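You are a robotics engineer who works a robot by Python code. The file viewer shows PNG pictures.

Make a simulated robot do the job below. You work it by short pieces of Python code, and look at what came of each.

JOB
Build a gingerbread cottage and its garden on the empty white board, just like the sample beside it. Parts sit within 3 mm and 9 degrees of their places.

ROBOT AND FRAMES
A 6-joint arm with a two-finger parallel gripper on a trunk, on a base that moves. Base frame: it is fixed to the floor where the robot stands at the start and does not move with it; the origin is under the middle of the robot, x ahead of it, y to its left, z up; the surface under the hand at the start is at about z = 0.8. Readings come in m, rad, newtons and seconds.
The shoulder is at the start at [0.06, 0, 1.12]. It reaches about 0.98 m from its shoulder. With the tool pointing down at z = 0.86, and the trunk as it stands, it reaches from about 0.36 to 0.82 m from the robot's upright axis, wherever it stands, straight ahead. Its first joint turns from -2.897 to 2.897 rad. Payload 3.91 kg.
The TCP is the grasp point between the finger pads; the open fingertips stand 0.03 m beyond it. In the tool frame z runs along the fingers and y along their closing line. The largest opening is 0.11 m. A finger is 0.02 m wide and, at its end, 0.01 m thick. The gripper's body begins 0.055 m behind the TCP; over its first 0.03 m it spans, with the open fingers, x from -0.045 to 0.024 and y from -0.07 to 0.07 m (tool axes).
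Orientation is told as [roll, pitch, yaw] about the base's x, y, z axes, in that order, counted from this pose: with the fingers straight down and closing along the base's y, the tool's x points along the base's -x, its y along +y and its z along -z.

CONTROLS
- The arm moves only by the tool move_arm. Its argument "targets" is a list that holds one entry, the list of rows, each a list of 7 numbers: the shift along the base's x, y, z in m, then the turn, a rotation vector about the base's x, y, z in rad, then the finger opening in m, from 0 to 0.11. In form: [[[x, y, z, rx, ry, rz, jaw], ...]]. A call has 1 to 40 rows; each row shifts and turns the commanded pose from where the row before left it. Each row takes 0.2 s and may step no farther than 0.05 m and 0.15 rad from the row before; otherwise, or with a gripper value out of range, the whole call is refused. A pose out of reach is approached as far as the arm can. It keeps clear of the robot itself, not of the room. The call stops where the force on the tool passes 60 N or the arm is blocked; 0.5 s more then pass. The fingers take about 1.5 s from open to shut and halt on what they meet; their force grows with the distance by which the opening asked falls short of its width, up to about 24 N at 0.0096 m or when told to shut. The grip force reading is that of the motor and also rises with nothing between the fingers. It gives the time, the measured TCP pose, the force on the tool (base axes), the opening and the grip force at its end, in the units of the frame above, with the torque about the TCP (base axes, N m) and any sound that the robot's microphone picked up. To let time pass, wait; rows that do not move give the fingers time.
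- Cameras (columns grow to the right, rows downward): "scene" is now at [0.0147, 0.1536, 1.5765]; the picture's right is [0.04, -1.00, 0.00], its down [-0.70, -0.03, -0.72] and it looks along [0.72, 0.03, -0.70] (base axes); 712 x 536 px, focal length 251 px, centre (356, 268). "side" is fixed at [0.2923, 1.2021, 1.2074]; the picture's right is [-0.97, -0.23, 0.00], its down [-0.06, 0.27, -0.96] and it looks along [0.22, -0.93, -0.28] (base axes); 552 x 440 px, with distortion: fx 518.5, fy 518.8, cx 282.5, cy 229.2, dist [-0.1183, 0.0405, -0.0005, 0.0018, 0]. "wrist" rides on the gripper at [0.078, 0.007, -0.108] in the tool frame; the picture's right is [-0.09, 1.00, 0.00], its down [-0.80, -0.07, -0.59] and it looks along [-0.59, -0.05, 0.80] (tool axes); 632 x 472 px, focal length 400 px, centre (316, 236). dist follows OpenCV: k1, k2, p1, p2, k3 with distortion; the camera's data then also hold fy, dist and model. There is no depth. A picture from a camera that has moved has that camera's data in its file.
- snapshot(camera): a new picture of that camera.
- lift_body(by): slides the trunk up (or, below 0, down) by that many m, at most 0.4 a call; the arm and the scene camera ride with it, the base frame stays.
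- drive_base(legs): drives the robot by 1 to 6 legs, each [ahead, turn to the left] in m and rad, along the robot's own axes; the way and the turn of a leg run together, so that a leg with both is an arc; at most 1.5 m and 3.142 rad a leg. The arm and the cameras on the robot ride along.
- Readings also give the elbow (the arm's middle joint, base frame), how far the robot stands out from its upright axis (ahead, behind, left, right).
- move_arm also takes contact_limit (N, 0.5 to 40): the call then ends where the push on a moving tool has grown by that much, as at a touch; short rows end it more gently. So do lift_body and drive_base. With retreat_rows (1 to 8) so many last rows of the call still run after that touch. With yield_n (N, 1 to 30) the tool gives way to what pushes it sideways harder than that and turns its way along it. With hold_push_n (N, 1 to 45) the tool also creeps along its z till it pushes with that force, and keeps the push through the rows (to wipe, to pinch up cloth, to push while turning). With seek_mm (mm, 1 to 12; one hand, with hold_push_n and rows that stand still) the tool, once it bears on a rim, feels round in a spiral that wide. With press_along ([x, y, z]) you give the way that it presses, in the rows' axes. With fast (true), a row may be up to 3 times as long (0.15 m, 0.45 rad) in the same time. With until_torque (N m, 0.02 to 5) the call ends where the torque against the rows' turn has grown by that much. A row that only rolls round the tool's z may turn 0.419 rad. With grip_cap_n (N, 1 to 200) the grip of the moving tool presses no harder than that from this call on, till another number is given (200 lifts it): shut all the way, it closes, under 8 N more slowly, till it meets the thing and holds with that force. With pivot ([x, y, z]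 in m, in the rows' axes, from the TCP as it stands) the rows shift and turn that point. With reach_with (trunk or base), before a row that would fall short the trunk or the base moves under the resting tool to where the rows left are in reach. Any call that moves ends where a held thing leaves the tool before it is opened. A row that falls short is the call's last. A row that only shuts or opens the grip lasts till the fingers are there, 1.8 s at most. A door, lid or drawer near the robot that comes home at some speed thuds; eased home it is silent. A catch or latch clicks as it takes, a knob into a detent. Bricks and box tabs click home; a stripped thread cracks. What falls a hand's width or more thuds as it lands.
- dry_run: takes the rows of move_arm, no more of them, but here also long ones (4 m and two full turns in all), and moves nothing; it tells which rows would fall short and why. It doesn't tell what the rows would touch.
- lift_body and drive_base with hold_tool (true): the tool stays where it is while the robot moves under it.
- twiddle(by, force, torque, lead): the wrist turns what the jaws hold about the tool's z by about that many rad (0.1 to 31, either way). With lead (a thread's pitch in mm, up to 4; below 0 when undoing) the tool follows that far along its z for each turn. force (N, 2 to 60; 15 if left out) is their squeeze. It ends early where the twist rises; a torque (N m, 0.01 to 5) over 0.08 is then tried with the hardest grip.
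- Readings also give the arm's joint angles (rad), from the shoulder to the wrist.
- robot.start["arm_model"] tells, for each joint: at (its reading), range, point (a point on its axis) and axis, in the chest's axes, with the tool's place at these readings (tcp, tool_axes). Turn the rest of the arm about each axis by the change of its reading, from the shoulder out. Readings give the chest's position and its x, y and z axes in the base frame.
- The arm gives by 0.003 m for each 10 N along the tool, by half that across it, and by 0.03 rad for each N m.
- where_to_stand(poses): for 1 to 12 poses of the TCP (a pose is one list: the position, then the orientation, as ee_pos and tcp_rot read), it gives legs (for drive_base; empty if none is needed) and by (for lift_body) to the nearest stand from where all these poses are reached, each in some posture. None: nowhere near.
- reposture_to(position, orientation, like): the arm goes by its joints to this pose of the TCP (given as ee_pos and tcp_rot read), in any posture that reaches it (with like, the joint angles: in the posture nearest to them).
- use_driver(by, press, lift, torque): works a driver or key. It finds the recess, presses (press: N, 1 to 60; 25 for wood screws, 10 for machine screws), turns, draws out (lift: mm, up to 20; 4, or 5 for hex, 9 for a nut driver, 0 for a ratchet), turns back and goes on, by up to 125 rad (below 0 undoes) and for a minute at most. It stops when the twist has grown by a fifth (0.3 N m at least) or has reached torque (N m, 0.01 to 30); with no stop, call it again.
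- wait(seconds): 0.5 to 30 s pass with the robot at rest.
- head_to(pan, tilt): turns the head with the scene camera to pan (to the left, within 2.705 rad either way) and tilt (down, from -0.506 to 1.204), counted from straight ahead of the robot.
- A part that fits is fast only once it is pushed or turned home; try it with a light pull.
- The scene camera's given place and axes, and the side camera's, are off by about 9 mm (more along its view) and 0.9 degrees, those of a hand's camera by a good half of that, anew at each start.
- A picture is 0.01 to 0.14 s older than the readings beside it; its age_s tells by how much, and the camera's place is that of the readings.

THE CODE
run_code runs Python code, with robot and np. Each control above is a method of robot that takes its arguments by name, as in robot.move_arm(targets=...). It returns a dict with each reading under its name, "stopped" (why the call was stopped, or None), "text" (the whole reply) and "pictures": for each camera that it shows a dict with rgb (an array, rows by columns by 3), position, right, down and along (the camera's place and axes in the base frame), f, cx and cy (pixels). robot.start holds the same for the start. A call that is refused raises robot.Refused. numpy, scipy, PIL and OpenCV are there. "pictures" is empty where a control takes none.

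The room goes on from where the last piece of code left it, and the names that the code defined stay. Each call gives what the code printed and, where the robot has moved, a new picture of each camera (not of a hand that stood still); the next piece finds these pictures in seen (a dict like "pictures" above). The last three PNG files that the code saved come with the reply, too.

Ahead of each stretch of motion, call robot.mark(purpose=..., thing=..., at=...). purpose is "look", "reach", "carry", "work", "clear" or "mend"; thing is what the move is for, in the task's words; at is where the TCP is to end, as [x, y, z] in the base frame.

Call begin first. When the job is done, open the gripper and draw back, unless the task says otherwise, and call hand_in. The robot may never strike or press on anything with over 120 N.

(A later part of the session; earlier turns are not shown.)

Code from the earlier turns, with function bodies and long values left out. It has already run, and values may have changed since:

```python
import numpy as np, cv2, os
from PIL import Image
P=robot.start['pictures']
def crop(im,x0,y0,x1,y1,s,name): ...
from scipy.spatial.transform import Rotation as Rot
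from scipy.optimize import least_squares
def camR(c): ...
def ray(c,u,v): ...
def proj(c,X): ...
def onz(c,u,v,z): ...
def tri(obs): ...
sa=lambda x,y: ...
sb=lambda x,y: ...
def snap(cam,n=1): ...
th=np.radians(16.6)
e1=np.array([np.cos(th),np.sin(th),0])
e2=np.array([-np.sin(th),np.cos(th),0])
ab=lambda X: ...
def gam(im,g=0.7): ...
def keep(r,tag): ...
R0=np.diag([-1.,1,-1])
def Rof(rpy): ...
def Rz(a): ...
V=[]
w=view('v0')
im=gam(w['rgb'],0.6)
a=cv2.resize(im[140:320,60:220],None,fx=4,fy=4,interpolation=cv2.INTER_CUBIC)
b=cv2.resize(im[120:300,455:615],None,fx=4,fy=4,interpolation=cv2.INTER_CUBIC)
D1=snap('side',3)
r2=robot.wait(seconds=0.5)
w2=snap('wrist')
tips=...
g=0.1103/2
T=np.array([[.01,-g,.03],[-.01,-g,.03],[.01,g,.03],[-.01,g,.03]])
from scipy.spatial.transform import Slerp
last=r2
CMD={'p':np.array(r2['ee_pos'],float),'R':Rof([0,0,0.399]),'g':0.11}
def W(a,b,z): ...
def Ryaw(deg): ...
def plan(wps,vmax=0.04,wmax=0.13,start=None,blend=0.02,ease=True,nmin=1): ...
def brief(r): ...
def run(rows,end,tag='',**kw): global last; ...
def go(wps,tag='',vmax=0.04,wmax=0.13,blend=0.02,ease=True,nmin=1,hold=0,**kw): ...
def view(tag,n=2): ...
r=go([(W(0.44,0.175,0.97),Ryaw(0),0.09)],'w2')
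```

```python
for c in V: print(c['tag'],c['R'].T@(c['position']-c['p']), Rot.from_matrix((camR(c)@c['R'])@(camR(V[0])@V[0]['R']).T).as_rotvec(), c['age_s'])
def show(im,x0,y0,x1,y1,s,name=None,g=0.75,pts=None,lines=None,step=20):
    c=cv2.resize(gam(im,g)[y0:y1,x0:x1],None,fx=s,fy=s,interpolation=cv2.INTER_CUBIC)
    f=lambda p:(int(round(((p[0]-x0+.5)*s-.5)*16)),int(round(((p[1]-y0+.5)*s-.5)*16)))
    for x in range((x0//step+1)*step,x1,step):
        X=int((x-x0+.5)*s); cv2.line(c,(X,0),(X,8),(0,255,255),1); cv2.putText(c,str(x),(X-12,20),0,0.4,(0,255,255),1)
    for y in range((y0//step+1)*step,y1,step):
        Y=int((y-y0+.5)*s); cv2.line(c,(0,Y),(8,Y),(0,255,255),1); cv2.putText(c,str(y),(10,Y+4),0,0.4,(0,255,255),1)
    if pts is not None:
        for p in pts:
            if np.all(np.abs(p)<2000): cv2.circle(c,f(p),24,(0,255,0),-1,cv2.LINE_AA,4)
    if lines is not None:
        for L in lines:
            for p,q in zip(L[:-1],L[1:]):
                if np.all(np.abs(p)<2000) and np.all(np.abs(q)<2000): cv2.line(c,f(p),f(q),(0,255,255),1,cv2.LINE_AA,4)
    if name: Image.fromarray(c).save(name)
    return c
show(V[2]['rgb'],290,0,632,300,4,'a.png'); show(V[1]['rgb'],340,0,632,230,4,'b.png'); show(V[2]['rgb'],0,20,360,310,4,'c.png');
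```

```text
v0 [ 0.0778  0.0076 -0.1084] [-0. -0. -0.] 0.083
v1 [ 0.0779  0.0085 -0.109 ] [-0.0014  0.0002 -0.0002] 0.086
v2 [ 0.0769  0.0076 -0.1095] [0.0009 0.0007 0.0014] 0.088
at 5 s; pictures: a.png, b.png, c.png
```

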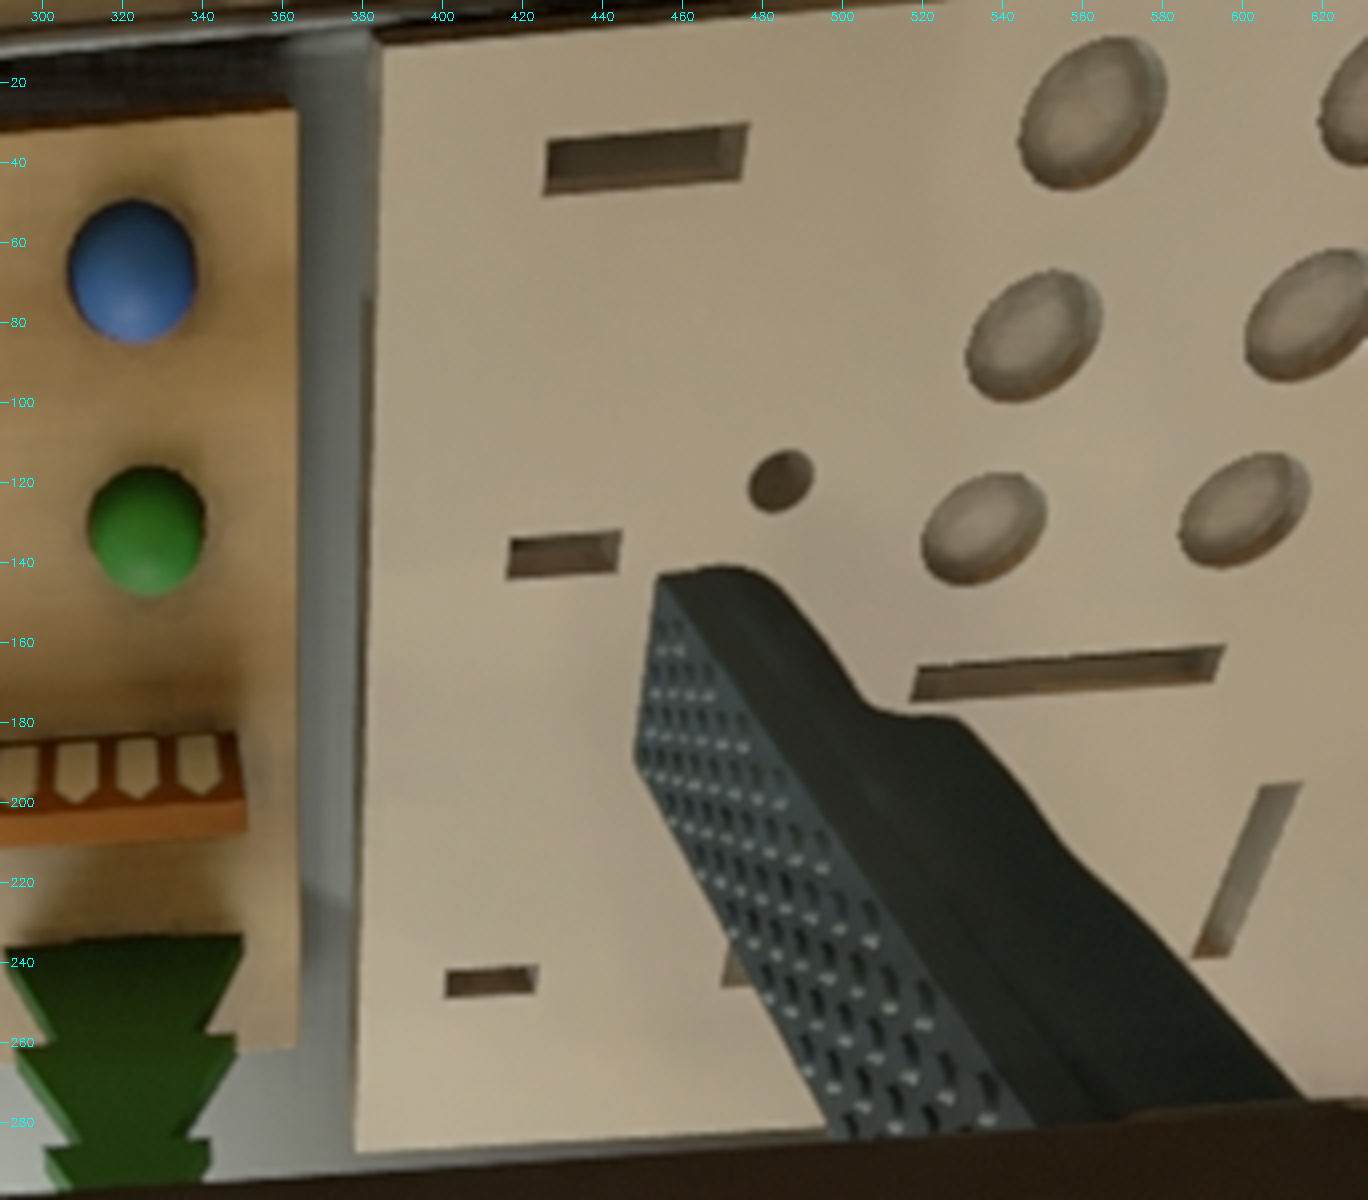

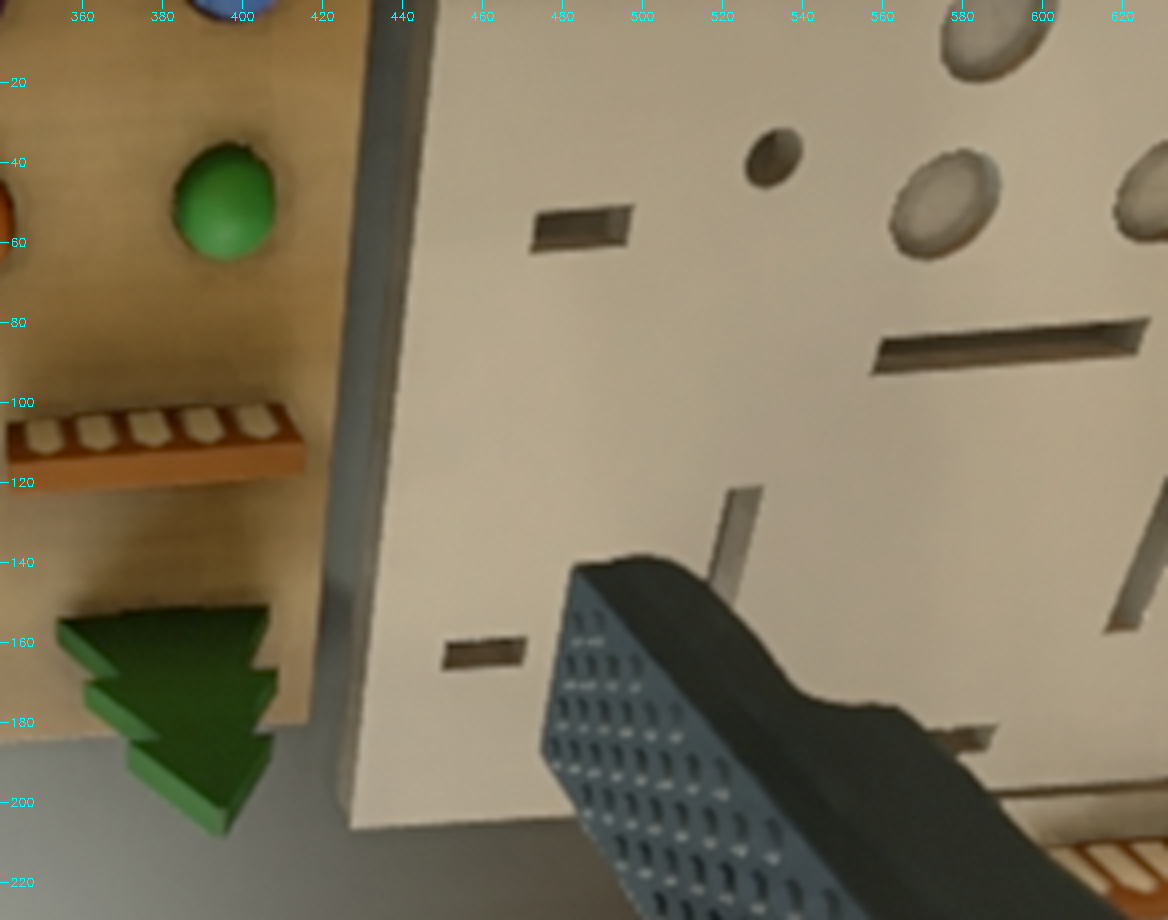

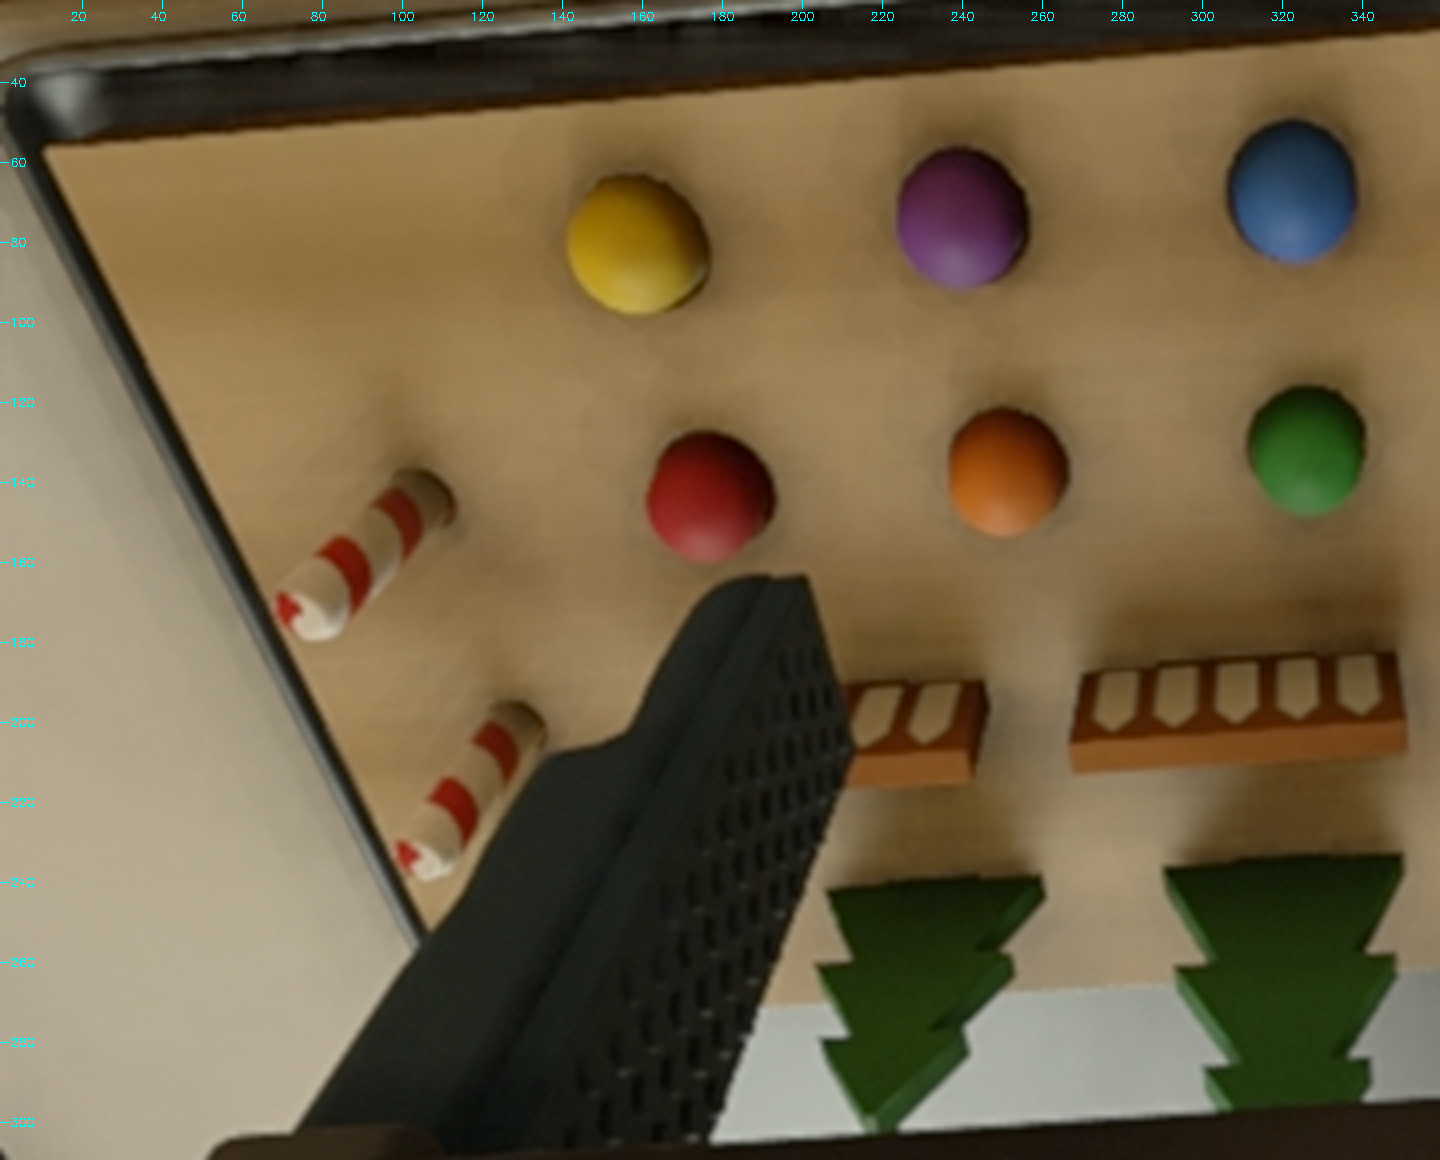

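```python
TT=np.array([e1,e2,[0,0,1.]])  # base->table
tn=np.array([0.0779,0.0078,-0.1092]); 
_r=Rot.from_matrix(np.array([camR(c)@c['R'] for c in V])).mean(); Cn=_r.as_matrix()  # tool->cam nominal
def handpose(c):
    Rc=camR(c).T@Cn   # tool rot from cam reading
    R=Rot.from_matrix(np.array([Rc,c['R']])).mean().as_matrix()
    p=0.5*(c['p']+c['position']-R@tn)
    return TT@p,TT@R
def rv(x): return cv2.Rodrigues(np.asarray(x,float))[0]
HE=np.zeros(6)
def projT(Xt,he):
    q=(np.atleast_2d(Xt)-(tn+he[3:]))@(rv(he[:3])@Cn).T
    return np.c_[315.5+399.9*q[:,0]/q[:,2],235.5+399.9*q[:,1]/q[:,2]]
def hp(c,d=None):
    if 'hp' not in c: c['hp']=handpose(c)
    p,R=c['hp']; d=c.get('d',np.zeros(6)) if d is None else d
    return p+d[3:],rv(d[:3])@R
def projW(c,X,he=None,d=None):
    p,R=hp(c,d); return projT((np.atleast_2d(X)-p)@R,HE if he is None else he)
def wcam(c):
    p,R=hp(c); C=rv(HE[:3])@Cn@R.T
    return {'position':p+R@(tn+HE[3:]),'right':C[0],'down':C[1],'along':C[2],'f':399.9,'cx':315.5,'cy':235.5}
def Z(x0,y0,s): return lambda X,Y:(x0+(X+.5)/s-.5,y0+(Y+.5)/s-.5)
za=Z(290,0,4);zb=Z(340,0,4);zc=Z(0,20,4)
o2={'tf0':(510,538),'tf1':(623,530),'tf2':(618,572),'tf3':(507,580),'tb0':(446,970),'tb1':(538,965),'tb2':(535,992),'tb3':(444,998),'cR':(781,481),'gBR':(984,529),'fg0':(917,666),'fg1':(1226,644),'fg2':(1214,682),'fg3':(910,703),'lw2':(1228,957),'lw3':(1192,959),'BR':(356,1152),'rBL':(298,1047),'f1':(247,832),'t1L':(243,934),'t1R':(6,949),
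 'fe0':(546,141),'fe1':(750,122),'fe2':(740,180),'fe3':(543,196),'FR':(384,45),'gMR':(1034,336),'gBL':(1244,510),'gFR':(1092,113),'lw0':(1262,786),'lw1':(1303,782)}
o1={'tf0':(535,214),'tf1':(634,205),'tf2':(628,246),'tf3':(530,254),'tb0':(446,643),'tb1':(527,637),'tb2':(523,663),'tb3':(442,670),'cR':(773,158),'gBR':(945,204),'fg0':(881,339),'fg1':(1150,318),'fg2':(1137,355),'fg3':(871,375),'lw2':(1137,630),'lw3':(1104,633),'BR':(351,829),'rBL':(309,722),'f1':(304,471),'t1L':(269,605),'t1R':(57,620)}
PO=[(2,k,za(*v)) for k,v in o2.items()]+[(1,k,zb(*v)) for k,v in o1.items()]
for k in o1:
    X,e=tri([(wcam(V[i]),*uv) for i,kk,uv in PO if kk==k]); print(k,X,e)
show(V[0]['rgb'],330,0,632,190,4,'a.png');show(V[1]['rgb'],170,20,440,230,5,'b.png');
```

```text
tf0 [0.4744 0.2433 0.8206] [array([0.2, 0.1]), array([-0.1, -0.1])]
tf1 [0.4742 0.262  0.8216] [array([0.1, 0.1]), array([-0.1, -0.1])]
tf2 [0.4816 0.2618 0.8222] [array([0.3, 0.1]), array([-0.2, -0.1])]
tf3 [0.4816 0.2431 0.8216] [array([0.2, 0.1]), array([-0.1, -0.1])]
tb0 [0.5651 0.2358 0.8226] [array([0.2, 0.1]), array([-0.1, -0.1])]
tb1 [0.565  0.2541 0.8229] [array([-0., -0.]), array([0., 0.])]
tb2 [0.5709 0.2536 0.8243] [array([-0., -0.]), array([0., 0.])]
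tb3 [0.5714 0.2354 0.8237] [array([0.1, 0. ]), array([-0.1, -0. ])]
cR [0.4682 0.2874 0.8209] [array([0., 0.]), array([-0., -0.])]
gBR [0.4793 0.3225 0.8214] [array([-0.2, -0.1]), array([0.2, 0. ])]
fg0 [0.5045 0.3169 0.8215] [array([0.1, 0. ]), array([-0.1, -0. ])]
fg1 [0.5051 0.3706 0.821 ] [array([-0.2, -0. ]), array([0.1, 0. ])]
fg2 [0.5123 0.3704 0.8214] [array([-0.3, -0. ]), array([0.3, 0. ])]
fg3 [0.5117 0.3169 0.8217] [array([-0.1, -0. ]), array([0.1, 0. ])]
lw2 [0.5751 0.392  0.823 ] [array([-0.4, -0.1]), array([0.3, 0. ])]
lw3 [0.5758 0.3857 0.8219] [array([-0.4, -0.1]), array([0.4, 0. ])]
BR [0.6132 0.2178 0.8239] [array([0.1, 0.1]), array([-0.1, -0.1])]
rBL [0.5828 0.2057 0.8228] [array([0.3, 0.2]), array([-0.3, -0.2])]
f1 [0.5119 0.1954 0.8481] [array([0.1, 0.1]), array([-0.1, -0.1])]
t1L [0.5521 0.1951 0.8229] [array([0., 0.]), array([-0., -0.])]
t1R [0.5521 0.1475 0.8223] [array([-0., -0.]), array([0., 0.])]
at 5 s; pictures: a.png, b.png
```

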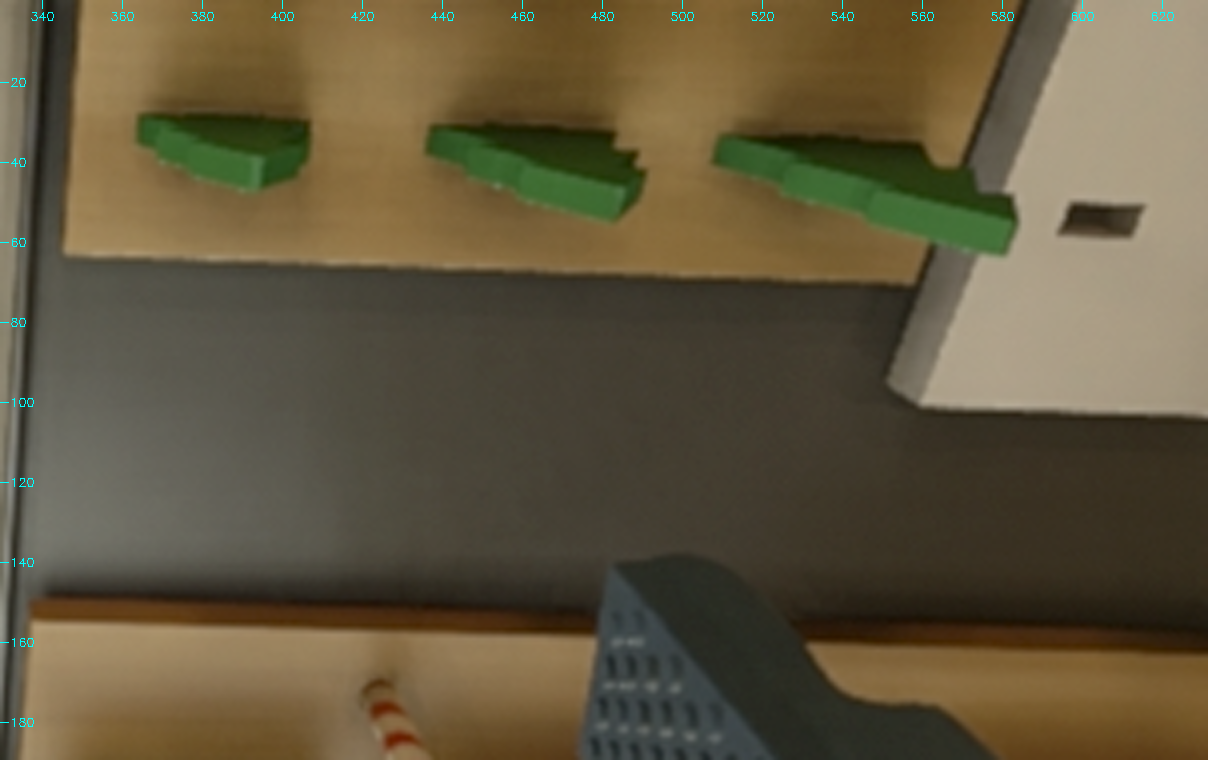

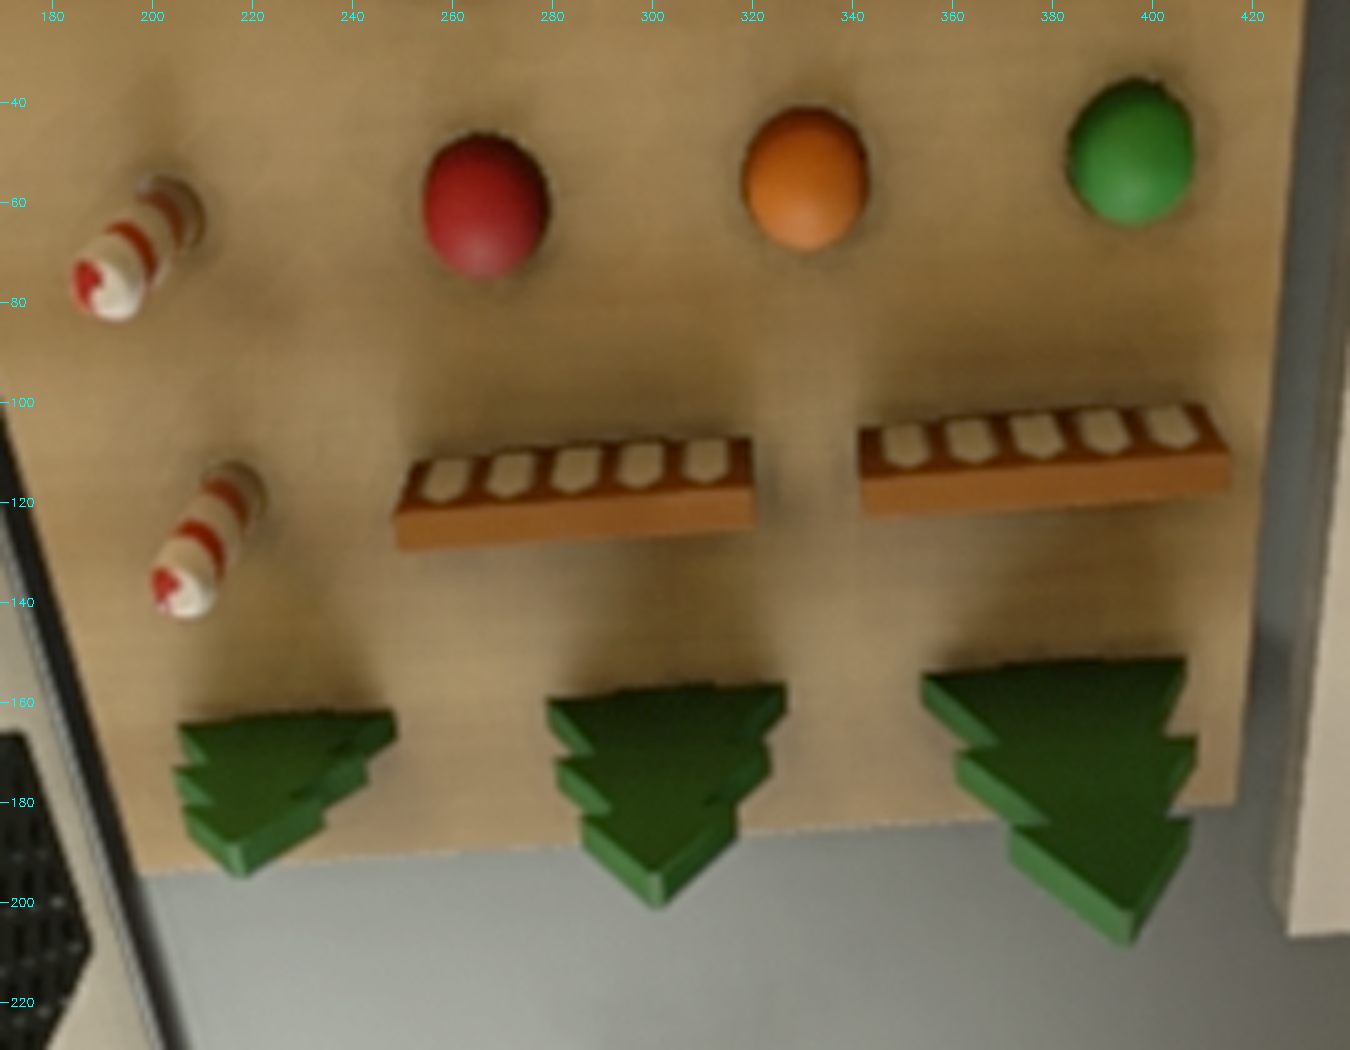

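```python
z0=Z(330,0,4); z1=Z(170,20,5)
PO+=[(0,k,z0(*v)) for k,v in {'tb0':(1072,202),'tb1':(1146,205),'tb2':(1133,238),'tb3':(1057,235),'BR':(921,407),'rBL':(914,285),'t1R':(720,134),'t1L':(921,142),'rBR':(63,254),'t2R':(431,125),'t2L':(613,131),'t3R':(139,114),'t3L':(310,120)}.items()]
PO+=[(1,k,z1(*v)) for k,v in {'rBR':(138,875),'t2R':(546,698),'t2L':(786,682),'t3R':(176,722),'t3L':(392,709)}.items()]
PO+=[(2,k,zc(*v)) for k,v in {'t2R':(826,890),'t2L':(1041,875),'rFR':(44,149)}.items()]+[(2,'rFL',za(297,108))]
FO=[(0.1103,sx,sy,uv) for (sx,sy),uv in zip([(1,-1),(-1,-1),(1,1),(-1,1)],tips)]+[(0.0896,1,1,za(657,576)),(0.0896,-1,1,za(634,760)),(0.0896,1,-1,zc(806,576)),(0.0896,-1,-1,zc(856,748))]
names=sorted({k for _,k,_ in PO})
onb=[k for k in names if k[:2] in('tf','tb','fg','lw','fe') or k in('cR','BR','FR','gBR','gMR','gBL','gFR')]
onr=[k for k in names if k[0]=='r' or k[:2] in('t1','t2','t3')]
X0={k:onz(wcam(V[i]),*uv,0.822) for i,k,uv in PO}; X0['f1']=np.array([.512,.195,.848])
def unpack(x): return x[:6],x[6:24].reshape(3,6),x[24:29],dict(zip(names,x[29:].reshape(-1,3)))
def res(x,usef=True):
    he,d,(zb_,zr,fw,zt,go_),X=unpack(x); R=[]
    for i,k,uv in PO: R+=list((projW(V[i],X[k],he,d[i])[0]-uv)/0.3)
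    if usef:
      for g,sx,sy,uv in FO: R+=list((projT([sx*fw/2,sy*(g+go_)/2,zt],he)[0]-uv)/0.5)
    R+=list(he[:3]/0.01)+list(he[3:]/0.006)+list((d/[.0008,.0008,.0008,.0004,.0004,.0004]).ravel())
    R+=[(X[k][2]-zb_)/1e-4 for k in onb]+[(X[k][2]-zr)/2e-4 for k in onr]+[(fw-.02)/.001,(zt-.03)/.001,go_/.0005]
    return np.array(R)
x0=np.r_[np.zeros(24),.822,.822,.02,.03,0,np.array([X0[k] for k in names]).ravel()]
sol=least_squares(res,x0,x_scale=1e-3,loss='soft_l1')
he,d,ex,X=unpack(sol.x); cov=np.linalg.inv(sol.jac.T@sol.jac); sd=np.sqrt(np.diag(cov))
print('he',he,sd[:6]);print(d);print(ex,sd[24:29]); print(sol.cost,len(sol.fun)); print(np.round(sol.fun[2*len(PO):2*len(PO)+16],1))
for k in names: print(k,X[k])
HE=he.copy()
for i in range(3): V[i]['d']=d[i].copy()
```

```text
he [-0.0027 -0.0044  0.0023 -0.0072 -0.0064  0.0064] [0.0038 0.0029 0.0013 0.0008 0.0005 0.0015]
[[-0.0001 -0.     -0.0002  0.0001  0.     -0.    ]
 [ 0.0001  0.0001  0.0005 -0.0002  0.      0.0001]
 [ 0.0001 -0.     -0.0003  0.0001 -0.     -0.    ]]
[0.819  0.8176 0.0189 0.0299 0.0006] [0.0018 0.0017 0.0003 0.001  0.0009]
22.604876855013202 228
[-0.1  0.4 -0.3 -0.7  0.9  0.1  1.  -1.3 -1.4 -0.2 -1.8  1.3  0.7 -0.5  0.1  1.5]
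BR [0.6179 0.2129 0.819 ]
FR [0.4045 0.2143 0.819 ]
cR [0.4726 0.2801 0.819 ]
f1 [0.5172 0.19   0.8434]
fe0 [0.4186 0.2379 0.819 ]
fe1 [0.4186 0.2668 0.819 ]
fe2 [0.4262 0.2666 0.819 ]
fe3 [0.426 0.238 0.819]
fg0 [0.5085 0.3097 0.819 ]
fg1 [0.5087 0.3624 0.819 ]
fg2 [0.5161 0.3626 0.819 ]
fg3 [0.5158 0.3099 0.819 ]
gBL [0.484  0.3572 0.819 ]
gBR [0.4837 0.3151 0.819 ]
gFR [0.4215 0.3155 0.819 ]
gMR [0.4526 0.3153 0.819 ]
lw0 [0.5388 0.3785 0.819 ]
lw1 [0.5385 0.3857 0.819 ]
lw2 [0.5789 0.3853 0.819 ]
lw3 [0.5789 0.3783 0.819 ]
rBL [0.5882 0.2006 0.8175]
rBR [ 0.5867 -0.0094  0.8176]
rFL [0.4116 0.2022 0.8176]
rFR [ 0.4103 -0.0079  0.8176]
t1L [0.5573 0.19   0.8176]
t1R [0.5571 0.1426 0.8176]
t2L [0.5566 0.1177 0.8175]
t2R [0.5564 0.0743 0.8176]
t3L [0.556  0.0459 0.8176]
t3R [0.5556 0.006  0.8176]
tb0 [0.569  0.2302 0.819 ]
tb1 [0.5692 0.2483 0.819 ]
tb2 [0.5762 0.2484 0.819 ]
tb3 [0.5762 0.23   0.8189]
tf0 [0.4789 0.2367 0.819 ]
tf1 [0.4789 0.2554 0.819 ]
tf2 [0.4864 0.2554 0.819 ]
tf3 [0.4863 0.2367 0.819 ]
at 5 s; pictures: none, as the robot has not moved
```

```python
from scipy.ndimage import map_coordinates, gaussian_filter
from scipy.spatial import ConvexHull
def samp(img,Pn):
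    return np.stack([map_coordinates(img[...,k],[Pn[...,1],Pn[...,0]],order=1,mode='nearest') for k in range(img.shape[2])],-1)
def fimg(c):
    if 'fi' not in c: c['fi']=gaussian_filter(c['rgb'].astype(np.float32),(0.6,0.6,0))
    return c['fi']
def esearch(c,pts,nrm,rng=3,sign=0):
    s=np.arange(-rng-1,rng+1.01,0.25)
    Q=pts[:,None,:]+s[None,:,None]*nrm[:,None,:]
    I=samp(fimg(c),Q); G=I[:,4:]-I[:,:-4]; ss=s[2:-2]
    M=np.linalg.norm(G,axis=2) if sign==0 else sign*G.sum(2)/1.732
    j=np.clip(M.argmax(1),2,len(ss)-3); i=np.arange(len(pts))
    off=np.zeros(len(pts))
    for k in i:
        lo=max(0,j[k]-5);hi=j[k]+6; m=np.maximum(M[k,lo:hi]-0.6*M[k,j[k]],0)
        off[k]=(m*ss[lo:hi]).sum()/max(m.sum(),1e-6)
    return pts+off[:,None]*nrm,M[i,j],off
def handmask(c,extra=None,dil=5):
    m=np.zeros((472,632),np.uint8); g=c['gap']/2
    for sy in(-1,1):
        for (za_,zb_,t) in[(.03,.004,.011),(.006,-.06,.018)]:
            B=np.array([[x,sy*(g+y),z] for x in(-.0105,.0105) for y in(0,t) for z in(za_,zb_)])
            cv2.fillConvexPoly(m,cv2.convexHull(projT(B,HE).astype(np.int32)),1)
    cv2.fillConvexPoly(m,np.array([[0,306],[632,274],[632,472],[0,472]]),1)
    for B in (extra or []): cv2.fillConvexPoly(m,cv2.convexHull(np.clip(B,-3000,3000).astype(np.int32)),1)
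    m=cv2.dilate(m,np.ones((2*dil+1,2*dil+1),np.uint8)); m[:4]=1;m[:,:4]=1;m[:,-4:]=1
    return m
def free(m,p):
    ok=(p[:,0]>=0)&(p[:,0]<631)&(p[:,1]>=0)&(p[:,1]<471); o=ok.copy()
    o[ok]=m[np.round(p[ok,1]).astype(int),np.round(p[ok,0]).astype(int)]==0; return o
_an=np.linspace(0,2*np.pi,48,endpoint=False)
def capsule_pts(a,b,z0,h,r):
    L=[np.c_[a+r*np.cos(_an),b+r*np.sin(_an),np.full(48,z0)]]
    for el in np.linspace(0,np.pi/2,14): L.append(np.c_[a+r*np.cos(el)*np.cos(_an),b+r*np.cos(el)*np.sin(_an),np.full(48,z0+h-r+r*np.sin(el))])
    return np.vstack(L)
_dirs=np.c_[np.cos(_an),np.sin(_an)]
def support(p2): 
    s=p2@_dirs.T; j=s.argmax(0); return p2[j],s.max(0)
ZB,ZR=0.819,0.8176
GP={'blue':(2,(322.7,67.5)),'purple':(2,(240,74)),'yellow':(2,(159,81)),'green':(2,(326,132)),'orange':(2,(251.5,137)),'red':(2,(177,143))}
gx=np.r_[np.array([onz(wcam(V[i]),*uv,ZR+.007)[:2] for i,uv in GP.values()]).ravel(),0.016,0.009]
for it in range(3):
    ob=[]
    for i in(1,2):
        m=handmask(V[i])
        for k in range(6):
            p,_=support(projW(V[i],capsule_pts(*gx[2*k:2*k+2],ZR,*gx[12:])))
            q,M,off=esearch(V[i],p,_dirs,3 if it==0 else 2); ok=free(m,p)&(M>6)
            if ok.sum()>30: ob.append((i,k,ok,(q*_dirs).sum(1)))
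    f=lambda x:np.concatenate([(support(projW(V[i],capsule_pts(*x[2*k:2*k+2],ZR,*x[12:])))[1]-s)[ok] for i,k,ok,s in ob])
    so=least_squares(f,gx,x_scale=1e-3,loss='soft_l1',f_scale=.3); gx=so.x
print(gx[:12].reshape(6,2),gx[12:],np.std(so.fun))
GUM=dict(zip(GP,gx[:12].reshape(6,2)))
L=[np.vstack([support(projW(V[2],capsule_pts(*gx[2*k:2*k+2],ZR,*gx[12:])))[0]]) for k in range(6)]
show(V[2]['rgb'],120,30,360,180,5,'a.png',lines=L);
```

```text
[[0.4312 0.177 ]
 [0.431  0.1271]
 [0.4305 0.0772]
 [0.4715 0.1765]
 [0.4711 0.1266]
 [0.471  0.0766]] [0.0136 0.0098] 0.48011228095616315
at 5 s; pictures: a.png
```

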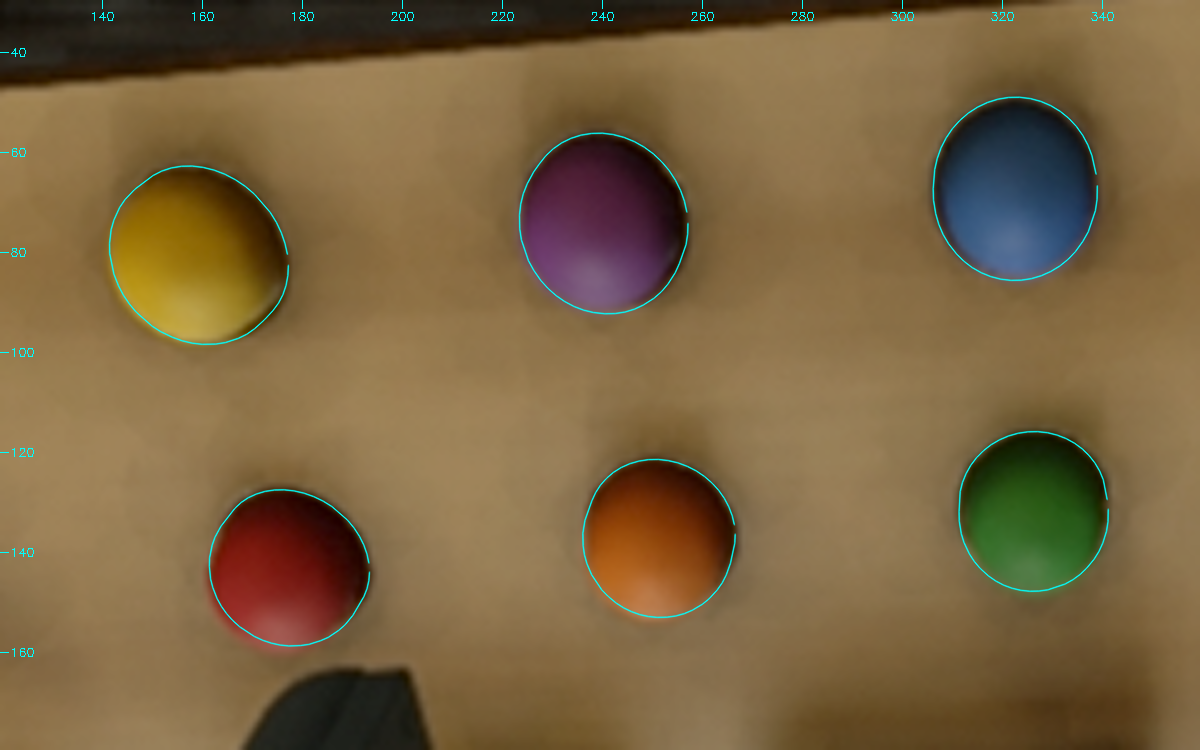

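```python
g=GUM['blue']
r=go([(W(g[0],g[1],0.90),Ryaw(0),0.04),(W(g[0],g[1],0.872),None,0.032)],'pre_blue',vmax=0.025); c=view('v3')
L=[np.vstack([support(projW(c,capsule_pts(*GUM[k],ZR,*gx[12:])))[0]]) for k in GUM]
show(c['rgb'],200,40,632,300,3,'a.png',lines=L,pts=projW(c,np.array([X[k] for k in names])));
D=snap('side',3); show(D['rgb'],300,200,400,320,8,'b.png');
```

```text
t 7.0 abz [0.4321 0.1785 0.8714] err mm [ 0.9  1.5 -0.6] roterr [-0.     0.001 -0.001] F [-0.5, 0.1, -0.4]  T [0.02, -0.03, -0.03] gap 0.0322 0.2 trunk 0.065
at 7 s; pictures: scene, wrist, side, a.png, b.png
```

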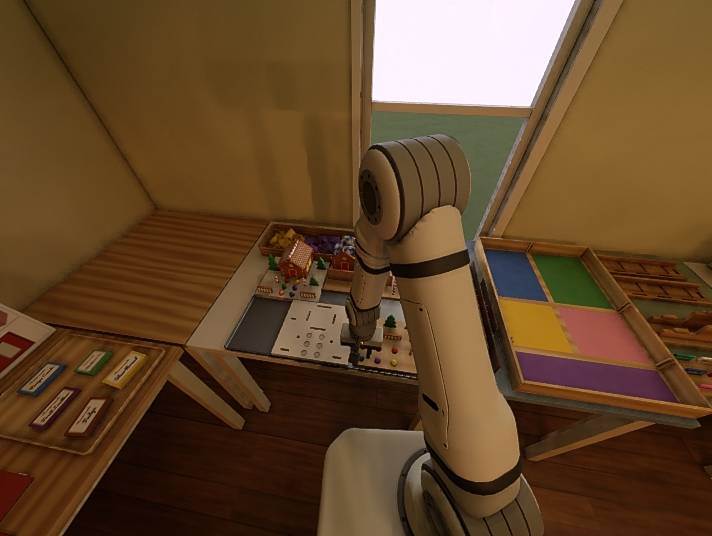

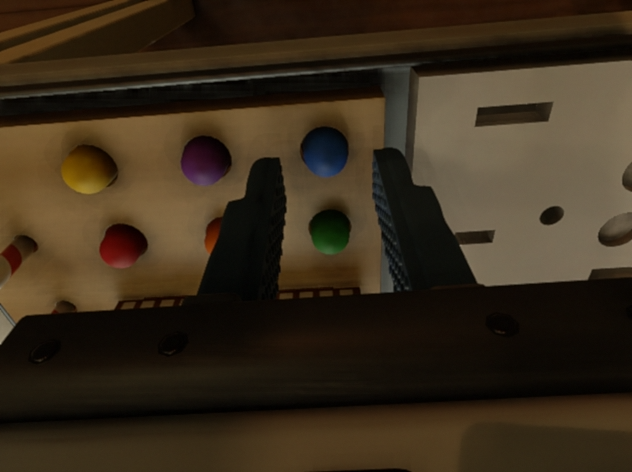

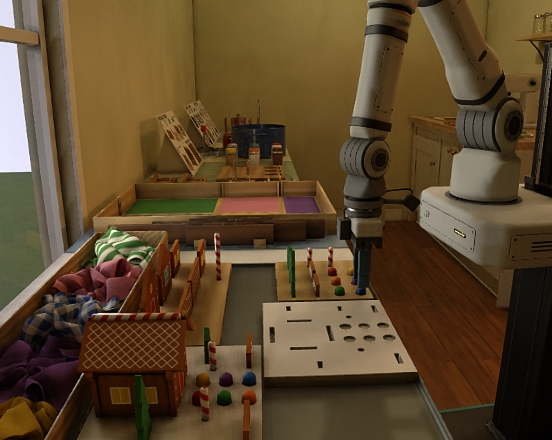

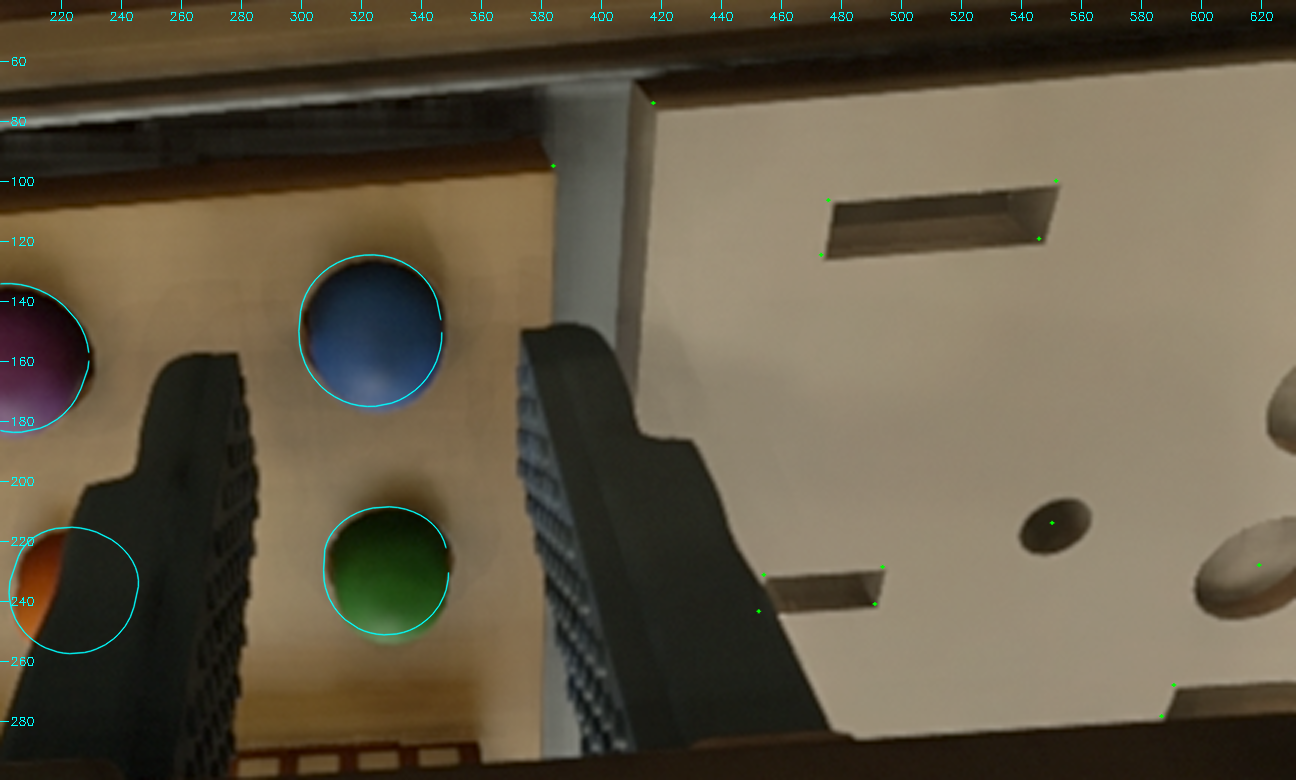

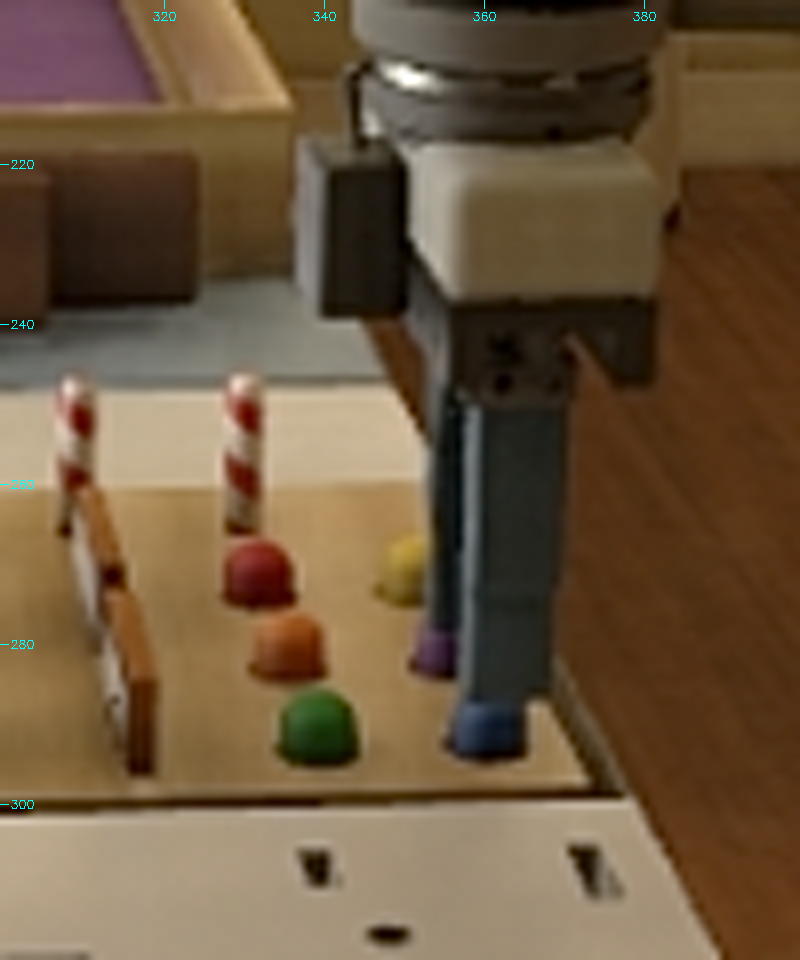

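```python
cen=lambda *ks:np.mean([X[k][:2] for k in ks],0)
src=[(767,778),(738,484),(647,696),(589,693),(519,709),(588,792),(699,766),(704,668),(704,544),(554,660),(483,611)]
dst=[cen('FR'),cen('BR'),cen('cR'),cen('gBR'),cen('gBL'),cen('gFR'),cen('fe0','fe1','fe2','fe3'),cen('tf0','tf1','tf2','tf3'),cen('tb0','tb1','tb2','tb3'),cen('fg0','fg1','fg2','fg3'),cen('lw0','lw1','lw2','lw3')]
Hh,_=cv2.findHomography(np.array(src,float),np.array(dst)*1000)
hm=lambda p:cv2.perspectiveTransform(np.array([[p]],float),Hh)[0,0]/1000
oth={'FL':(324,886),'BL':(366,556),'cL':(456,740),'feL':(398,838),'tL':(400,655),'bg':(556,535),'rw':(628,580),'gML':(516,757),'gFL':(513,810)}
for k,v in oth.items(): print(k,hm(v))
# features: name -> dict(kind, plane, params)
FT={}
def addrect(n,c,la,lb,pl='B',sign=1): FT[n]=dict(kind='rect',pl=pl,x=np.array([c[0],c[1],la,lb]),sign=sign)
def addcirc(n,c,r,pl='B'): FT[n]=dict(kind='circ',pl=pl,x=np.array([c[0],c[1],r]),sign=1)
addrect('feR',dst[6],.0074,.0287);addrect('tFR',dst[7],.0074,.0185);addrect('tBR',dst[8],.0074,.0185);addrect('fg',dst[9],.0074,.0527);addrect('lw',dst[10],.0404,.0072)
addrect('feL',hm(oth['feL']),.0074,.0287);addrect('tL',hm(oth['tL']),.0074,.0185);addrect('bg',[.6055,.3358],.0074,.0527);addrect('rw',[.5587,.290],.0404,.0072)
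addcirc('cR',cen('cR'),.005);addcirc('cL',hm(oth['cL']),.005)
for n in('gBR','gBL','gMR','gFR'): addcirc(n,cen(n),.0105)
addcirc('gML',[.453,.3574],.0105);addcirc('gFL',[.4218,.3576],.0105)
addrect('board',[.512,.3365],.2134,.246,sign=-1); addrect('rack',[.4992,.0964],.1765,.210,pl='R',sign=-1)
PL={'B':np.array([0.819,0.003]),'R':np.array([0.8176,0.007])}  # z, rotation
def fsamp(F):
    if F['kind']=='circ': return np.linspace(0,2*np.pi,20 if F['x'][2]>.007 else 12,endpoint=False)
    la,lb=F['x'][2:4]; S=[]
    for side,(L,ax,sg) in enumerate([(lb,0,-1),(lb,0,1),(la,1,-1),(la,1,1)]):
        n=int(np.clip(L/0.004,2,16)); m=1-0.0045/L
        for t in np.linspace(-m,m,n): S.append((sg,t,sg,0) if ax==0 else (t,sg,0,sg))
    return np.array(S)
def fpts(F,x,pl,S):
    if F['kind']=='circ':
        n=np.c_[np.cos(S),np.sin(S)]; p=x[:2]+x[2]*n
    else:
        c,s=np.cos(pl[1]),np.sin(pl[1]); Rm=np.array([[c,-s],[s,c]])
        p=x[:2]+(S[:,:2]*x[2:4]/2)@Rm.T; n=S[:,2:]@Rm.T
    return np.c_[p,np.full(len(p),pl[0])],n
OCC=[]  # (name, 3D pts, first view idx, last view idx)
def occl(i):
    c=V[i]; out=[]
    p,R=hp(c)
    for n,Pp,i0,i1 in OCC:
        if i0<=i<=i1:
            q=(((Pp-p)@R)-(tn+HE[3:]))@Cn.T
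            if q[:,2].min()>0.02: out.append(projW(c,Pp))
    if c.get('held') is not None: out.append(projT(c['held'],HE))
    return out
def measure(i,rng=2.5,skip=()):
    c=V[i]; m=handmask(c,occl(i)); O={}
    for n,F in FT.items():
        if n in skip or i>F.get('until',1e9) or i<F.get('since',0): continue
        S=fsamp(F); Pp,N=fpts(F,F['x'],PL[F['pl']],S)
        pp,RR=hp(c)
        zz=((((Pp-pp)@RR)-(tn+HE[3:]))@Cn.T)[:,2]
        p=projW(c,Pp); t=projW(c,Pp+1e-4*np.c_[-N[:,1],N[:,0],0*N[:,0]])-p; o=projW(c,Pp+1e-4*np.c_[N,0*N[:,0]])-p
        nr=np.c_[t[:,1],-t[:,0]]; nr/=np.linalg.norm(nr,axis=1)[:,None]; nr*=np.sign((nr*o).sum(1))[:,None]
        ok=free(m,p)&(zz>0.05)
        if ok.sum()<3: continue
        q,M,off=esearch(c,p[ok],nr[ok],rng,F['sign']); g=(M>5)&(np.abs(off)<rng)
        if g.sum()>=3: O[n]=(S[ok][g],q[g],nr[ok][g])
    c['O']=O; return O
EX=np.array([.0189,.03,.0005])
def vres(c,he,d,fx=None,pl=None):
    if not c['O']: return np.zeros(0)
    Pp=np.vstack([fpts(FT[n],FT[n]['x'] if fx is None else fx[n],(pl or PL)[FT[n]['pl']],S)[0] for n,(S,q,nr) in c['O'].items()])
    q=np.vstack([o[1] for o in c['O'].values()]); nr=np.vstack([o[2] for o in c['O'].values()])
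    return ((projW(c,Pp,he,d)-q)*nr).sum(1)
SP=np.array([.0008,.0008,.0008,.0004,.0004,.0004]); ZOBS=[]
def BA(idx,verbose=True):
    global HE,EX
    from scipy.sparse import lil_matrix
    fn=list(FT); pn=list(PL); sz=[len(FT[n]['x']) for n in fn]; o=np.r_[0,np.cumsum(sz)]
    x0=np.r_[HE,EX,np.concatenate([PL[k] for k in pn]),np.concatenate([FT[n]['x'] for n in fn]),np.concatenate([V[i].get('d',np.zeros(6)) for i in idx])]
    k0=9+2*len(pn);k1=k0+o[-1]
    def un(x): return x[:6],x[6:9],{k:x[9+2*j:11+2*j] for j,k in enumerate(pn)},{n:x[k0+o[j]:k0+o[j+1]] for j,n in enumerate(fn)},x[k1:].reshape(-1,6)
    def rob(r): return np.sign(r)*np.sqrt(2*(np.sqrt(1+r*r)-1))
    def f(x):
        he,(fw,zt,go_),pl,fx,d=un(x)
        R=[rob(vres(V[i],he,d[j],fx,pl)/0.3)*0.6 for j,i in enumerate(idx)]
        R+=[(projT([sx*fw/2,sy*(g+go_)/2,zt],he)[0]-uv)/0.6 for g,sx,sy,uv in FO]
        R+=[he[:3]/.01,he[3:]/.006,(d/SP).ravel(),[(fw-.02)/.001,(zt-.03)/.001,go_/.0007],(x[k0:k1]-x0[k0:k1])/.005,[(pl[k][0]+zt-z)/s for k,z,s in ZOBS],(x[9:k0]-x0[9:k0])/.02]
        return np.concatenate(R)
    s=least_squares(f,x0,x_scale=1e-3,max_nfev=12)
    he,ex,pl,fx,d=un(s.x); sd=np.sqrt(np.diag(np.linalg.inv(s.jac.T@s.jac)))
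    HE=he.copy();EX=ex.copy()
    for k in pn: PL[k]=pl[k].copy()
    for n in fn: FT[n]['x']=fx[n].copy()
    for j,i in enumerate(idx): V[i]['d']=d[j].copy()
    if verbose:
        print('HE',HE,'sd',sd[:6]);print('EX',EX,'PL',PL,sd[9:k0])
        for j,i in enumerate(idx): rr=vres(V[i],HE,d[j]); print(i,V[i]['tag'],np.round(d[j]*1e3,1),len(rr),np.round(np.median(np.abs(rr)),2) if len(rr) else '')
def locate(i,rngs=(5,3,2),verbose=True):
    c=V[i]; c['d']=np.zeros(6)
    for rg in rngs:
        measure(i,rg)
        def f(d):
            r=vres(c,HE,d)/0.3; return np.r_[0.6*np.sign(r)*np.sqrt(2*(np.sqrt(1+r*r)-1)),d/SP]
        s=least_squares(f,c['d'],x_scale=1e-3); c['d']=s.x
    rr=vres(c,HE,c['d']); p,R=hp(c)
    if verbose: print('view',i,'d',np.round(c['d']*1e3,1),'n',len(rr),'med',np.round(np.median(np.abs(rr)),2) if len(rr) else '','tcp',p,'vs cmd mm',np.round((p-ab(c['cp']))*1e3,1),'rot vs cmd',np.round(Rot.from_matrix(R@(TT@c['cR']).T).as_rotvec()*1e3,1))
    return p,R
def flines(c):
    L=[]
    for n,F in FT.items():
        S=np.linspace(0,2*np.pi,25) if F['kind']=='circ' else np.array([(-1,-1,0,0),(1,-1,0,0),(1,1,0,0),(-1,1,0,0),(-1,-1,0,0)],float)
        L.append(projW(c,fpts(F,F['x'],PL[F['pl']],S)[0]))
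    return L
def box(a,b,la,lb,z0,z1): return np.array([[a+i*la/2,b+j*lb/2,z] for i in(-1,1) for j in(-1,1) for z in(z0,z1)])
for n,b_,w,h in[('tall',.1663,.048,.085),('mid',.096,.044,.065),('small',.026,.04,.045)]: OCC.append([n,np.vstack([box(.560,b_,.008,w,ZR,ZR+.002),box(.560,b_,.008,.01,ZR+h-.002,ZR+h)]),0,999])
OCC+=[['fence1',box(.515,.164,.008,.054,ZR,ZR+.027),0,999],['fence2',box(.515,.095,.008,.054,ZR,ZR+.027),0,999],['cane1',box(.47,.026,.012,.012,ZR,ZR+.047),0,999],['cane2',box(.515,.026,.012,.012,ZR,ZR+.047),0,999]]
za3=Z(200,40,3); FO+=[(0.0322,1,-1,za3(238,353)),(0.0322,1,1,za3(521,330))]
locate(3)
for it in range(2):
    for i in range(4): measure(i,3 if it==0 else 2)
    BA([0,1,2,3],it==1)
for n,F in FT.items(): print(n,F['x'])
show(V[2]['rgb'],290,0,632,300,4,'a.png',pts=np.vstack([o[1] for o in V[2]['O'].values()]),lines=flines(V[2]));
```

```text
FL [0.4052 0.457 ]
BL [0.6223 0.4624]
cL [0.4732 0.3926]
feL [0.422  0.4201]
tL [0.5398 0.4316]
bg [0.6065 0.3371]
rw [0.5583 0.29  ]
gML [0.4536 0.3571]
gFL [0.4221 0.3574]
view 3 d [-0.4 -0.  -0.2 -0.4 -0.5 -0.6] n 70 med 0.44 tcp [0.432  0.1776 0.8716] vs cmd mm [ 0.8  0.6 -0.4] rot vs cmd [-0.5  1.2 -0.6]
HE [-0.0008 -0.0065  0.002  -0.0063 -0.0068  0.0053] sd [0.002  0.0017 0.0012 0.0004 0.0003 0.0011]
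EX [0.0191 0.0299 0.0016] PL {'B': array([ 0.821 , -0.0069]), 'R': array([ 0.8192, -0.0067])} [0.0013 0.0018 0.0012 0.0016]
0 v0 [ 0.1 -0.  -0.   0.   0.1  0. ] 47 0.1
1 v1 [ 0.2  0.2  0.1 -0.2  0.   0. ] 171 0.07
2 v2 [-0.2 -0.1 -0.1  0.3  0.1  0.1] 248 0.08
3 v3 [-0.1  0.   0.  -0.1 -0.2 -0.2] 79 0.08
feR [0.4219 0.2524 0.0077 0.0288]
tFR [0.482  0.2461 0.0075 0.0186]
tBR [0.5722 0.2394 0.0073 0.0183]
fg [0.5117 0.3362 0.0075 0.0527]
lw [0.5581 0.382  0.0405 0.0076]
feL [0.422  0.4201 0.0074 0.0287]
tL [0.5398 0.4316 0.0074 0.0185]
bg [0.6055 0.3358 0.0074 0.0527]
rw [0.5576 0.2897 0.0409 0.0077]
cR [0.4722 0.2802 0.0052]
cL [0.4732 0.3926 0.005 ]
gBR [0.4835 0.3152 0.01  ]
gBL [0.4837 0.3573 0.01  ]
gMR [0.4524 0.3154 0.01  ]
gFR [0.4213 0.3155 0.01  ]
gML [0.4527 0.3575 0.01  ]
gFL [0.4217 0.3573 0.0097]
board [0.5117 0.3366 0.2128 0.2461]
rack [0.4991 0.0966 0.1766 0.2099]
at 7 s; pictures: a.png
```

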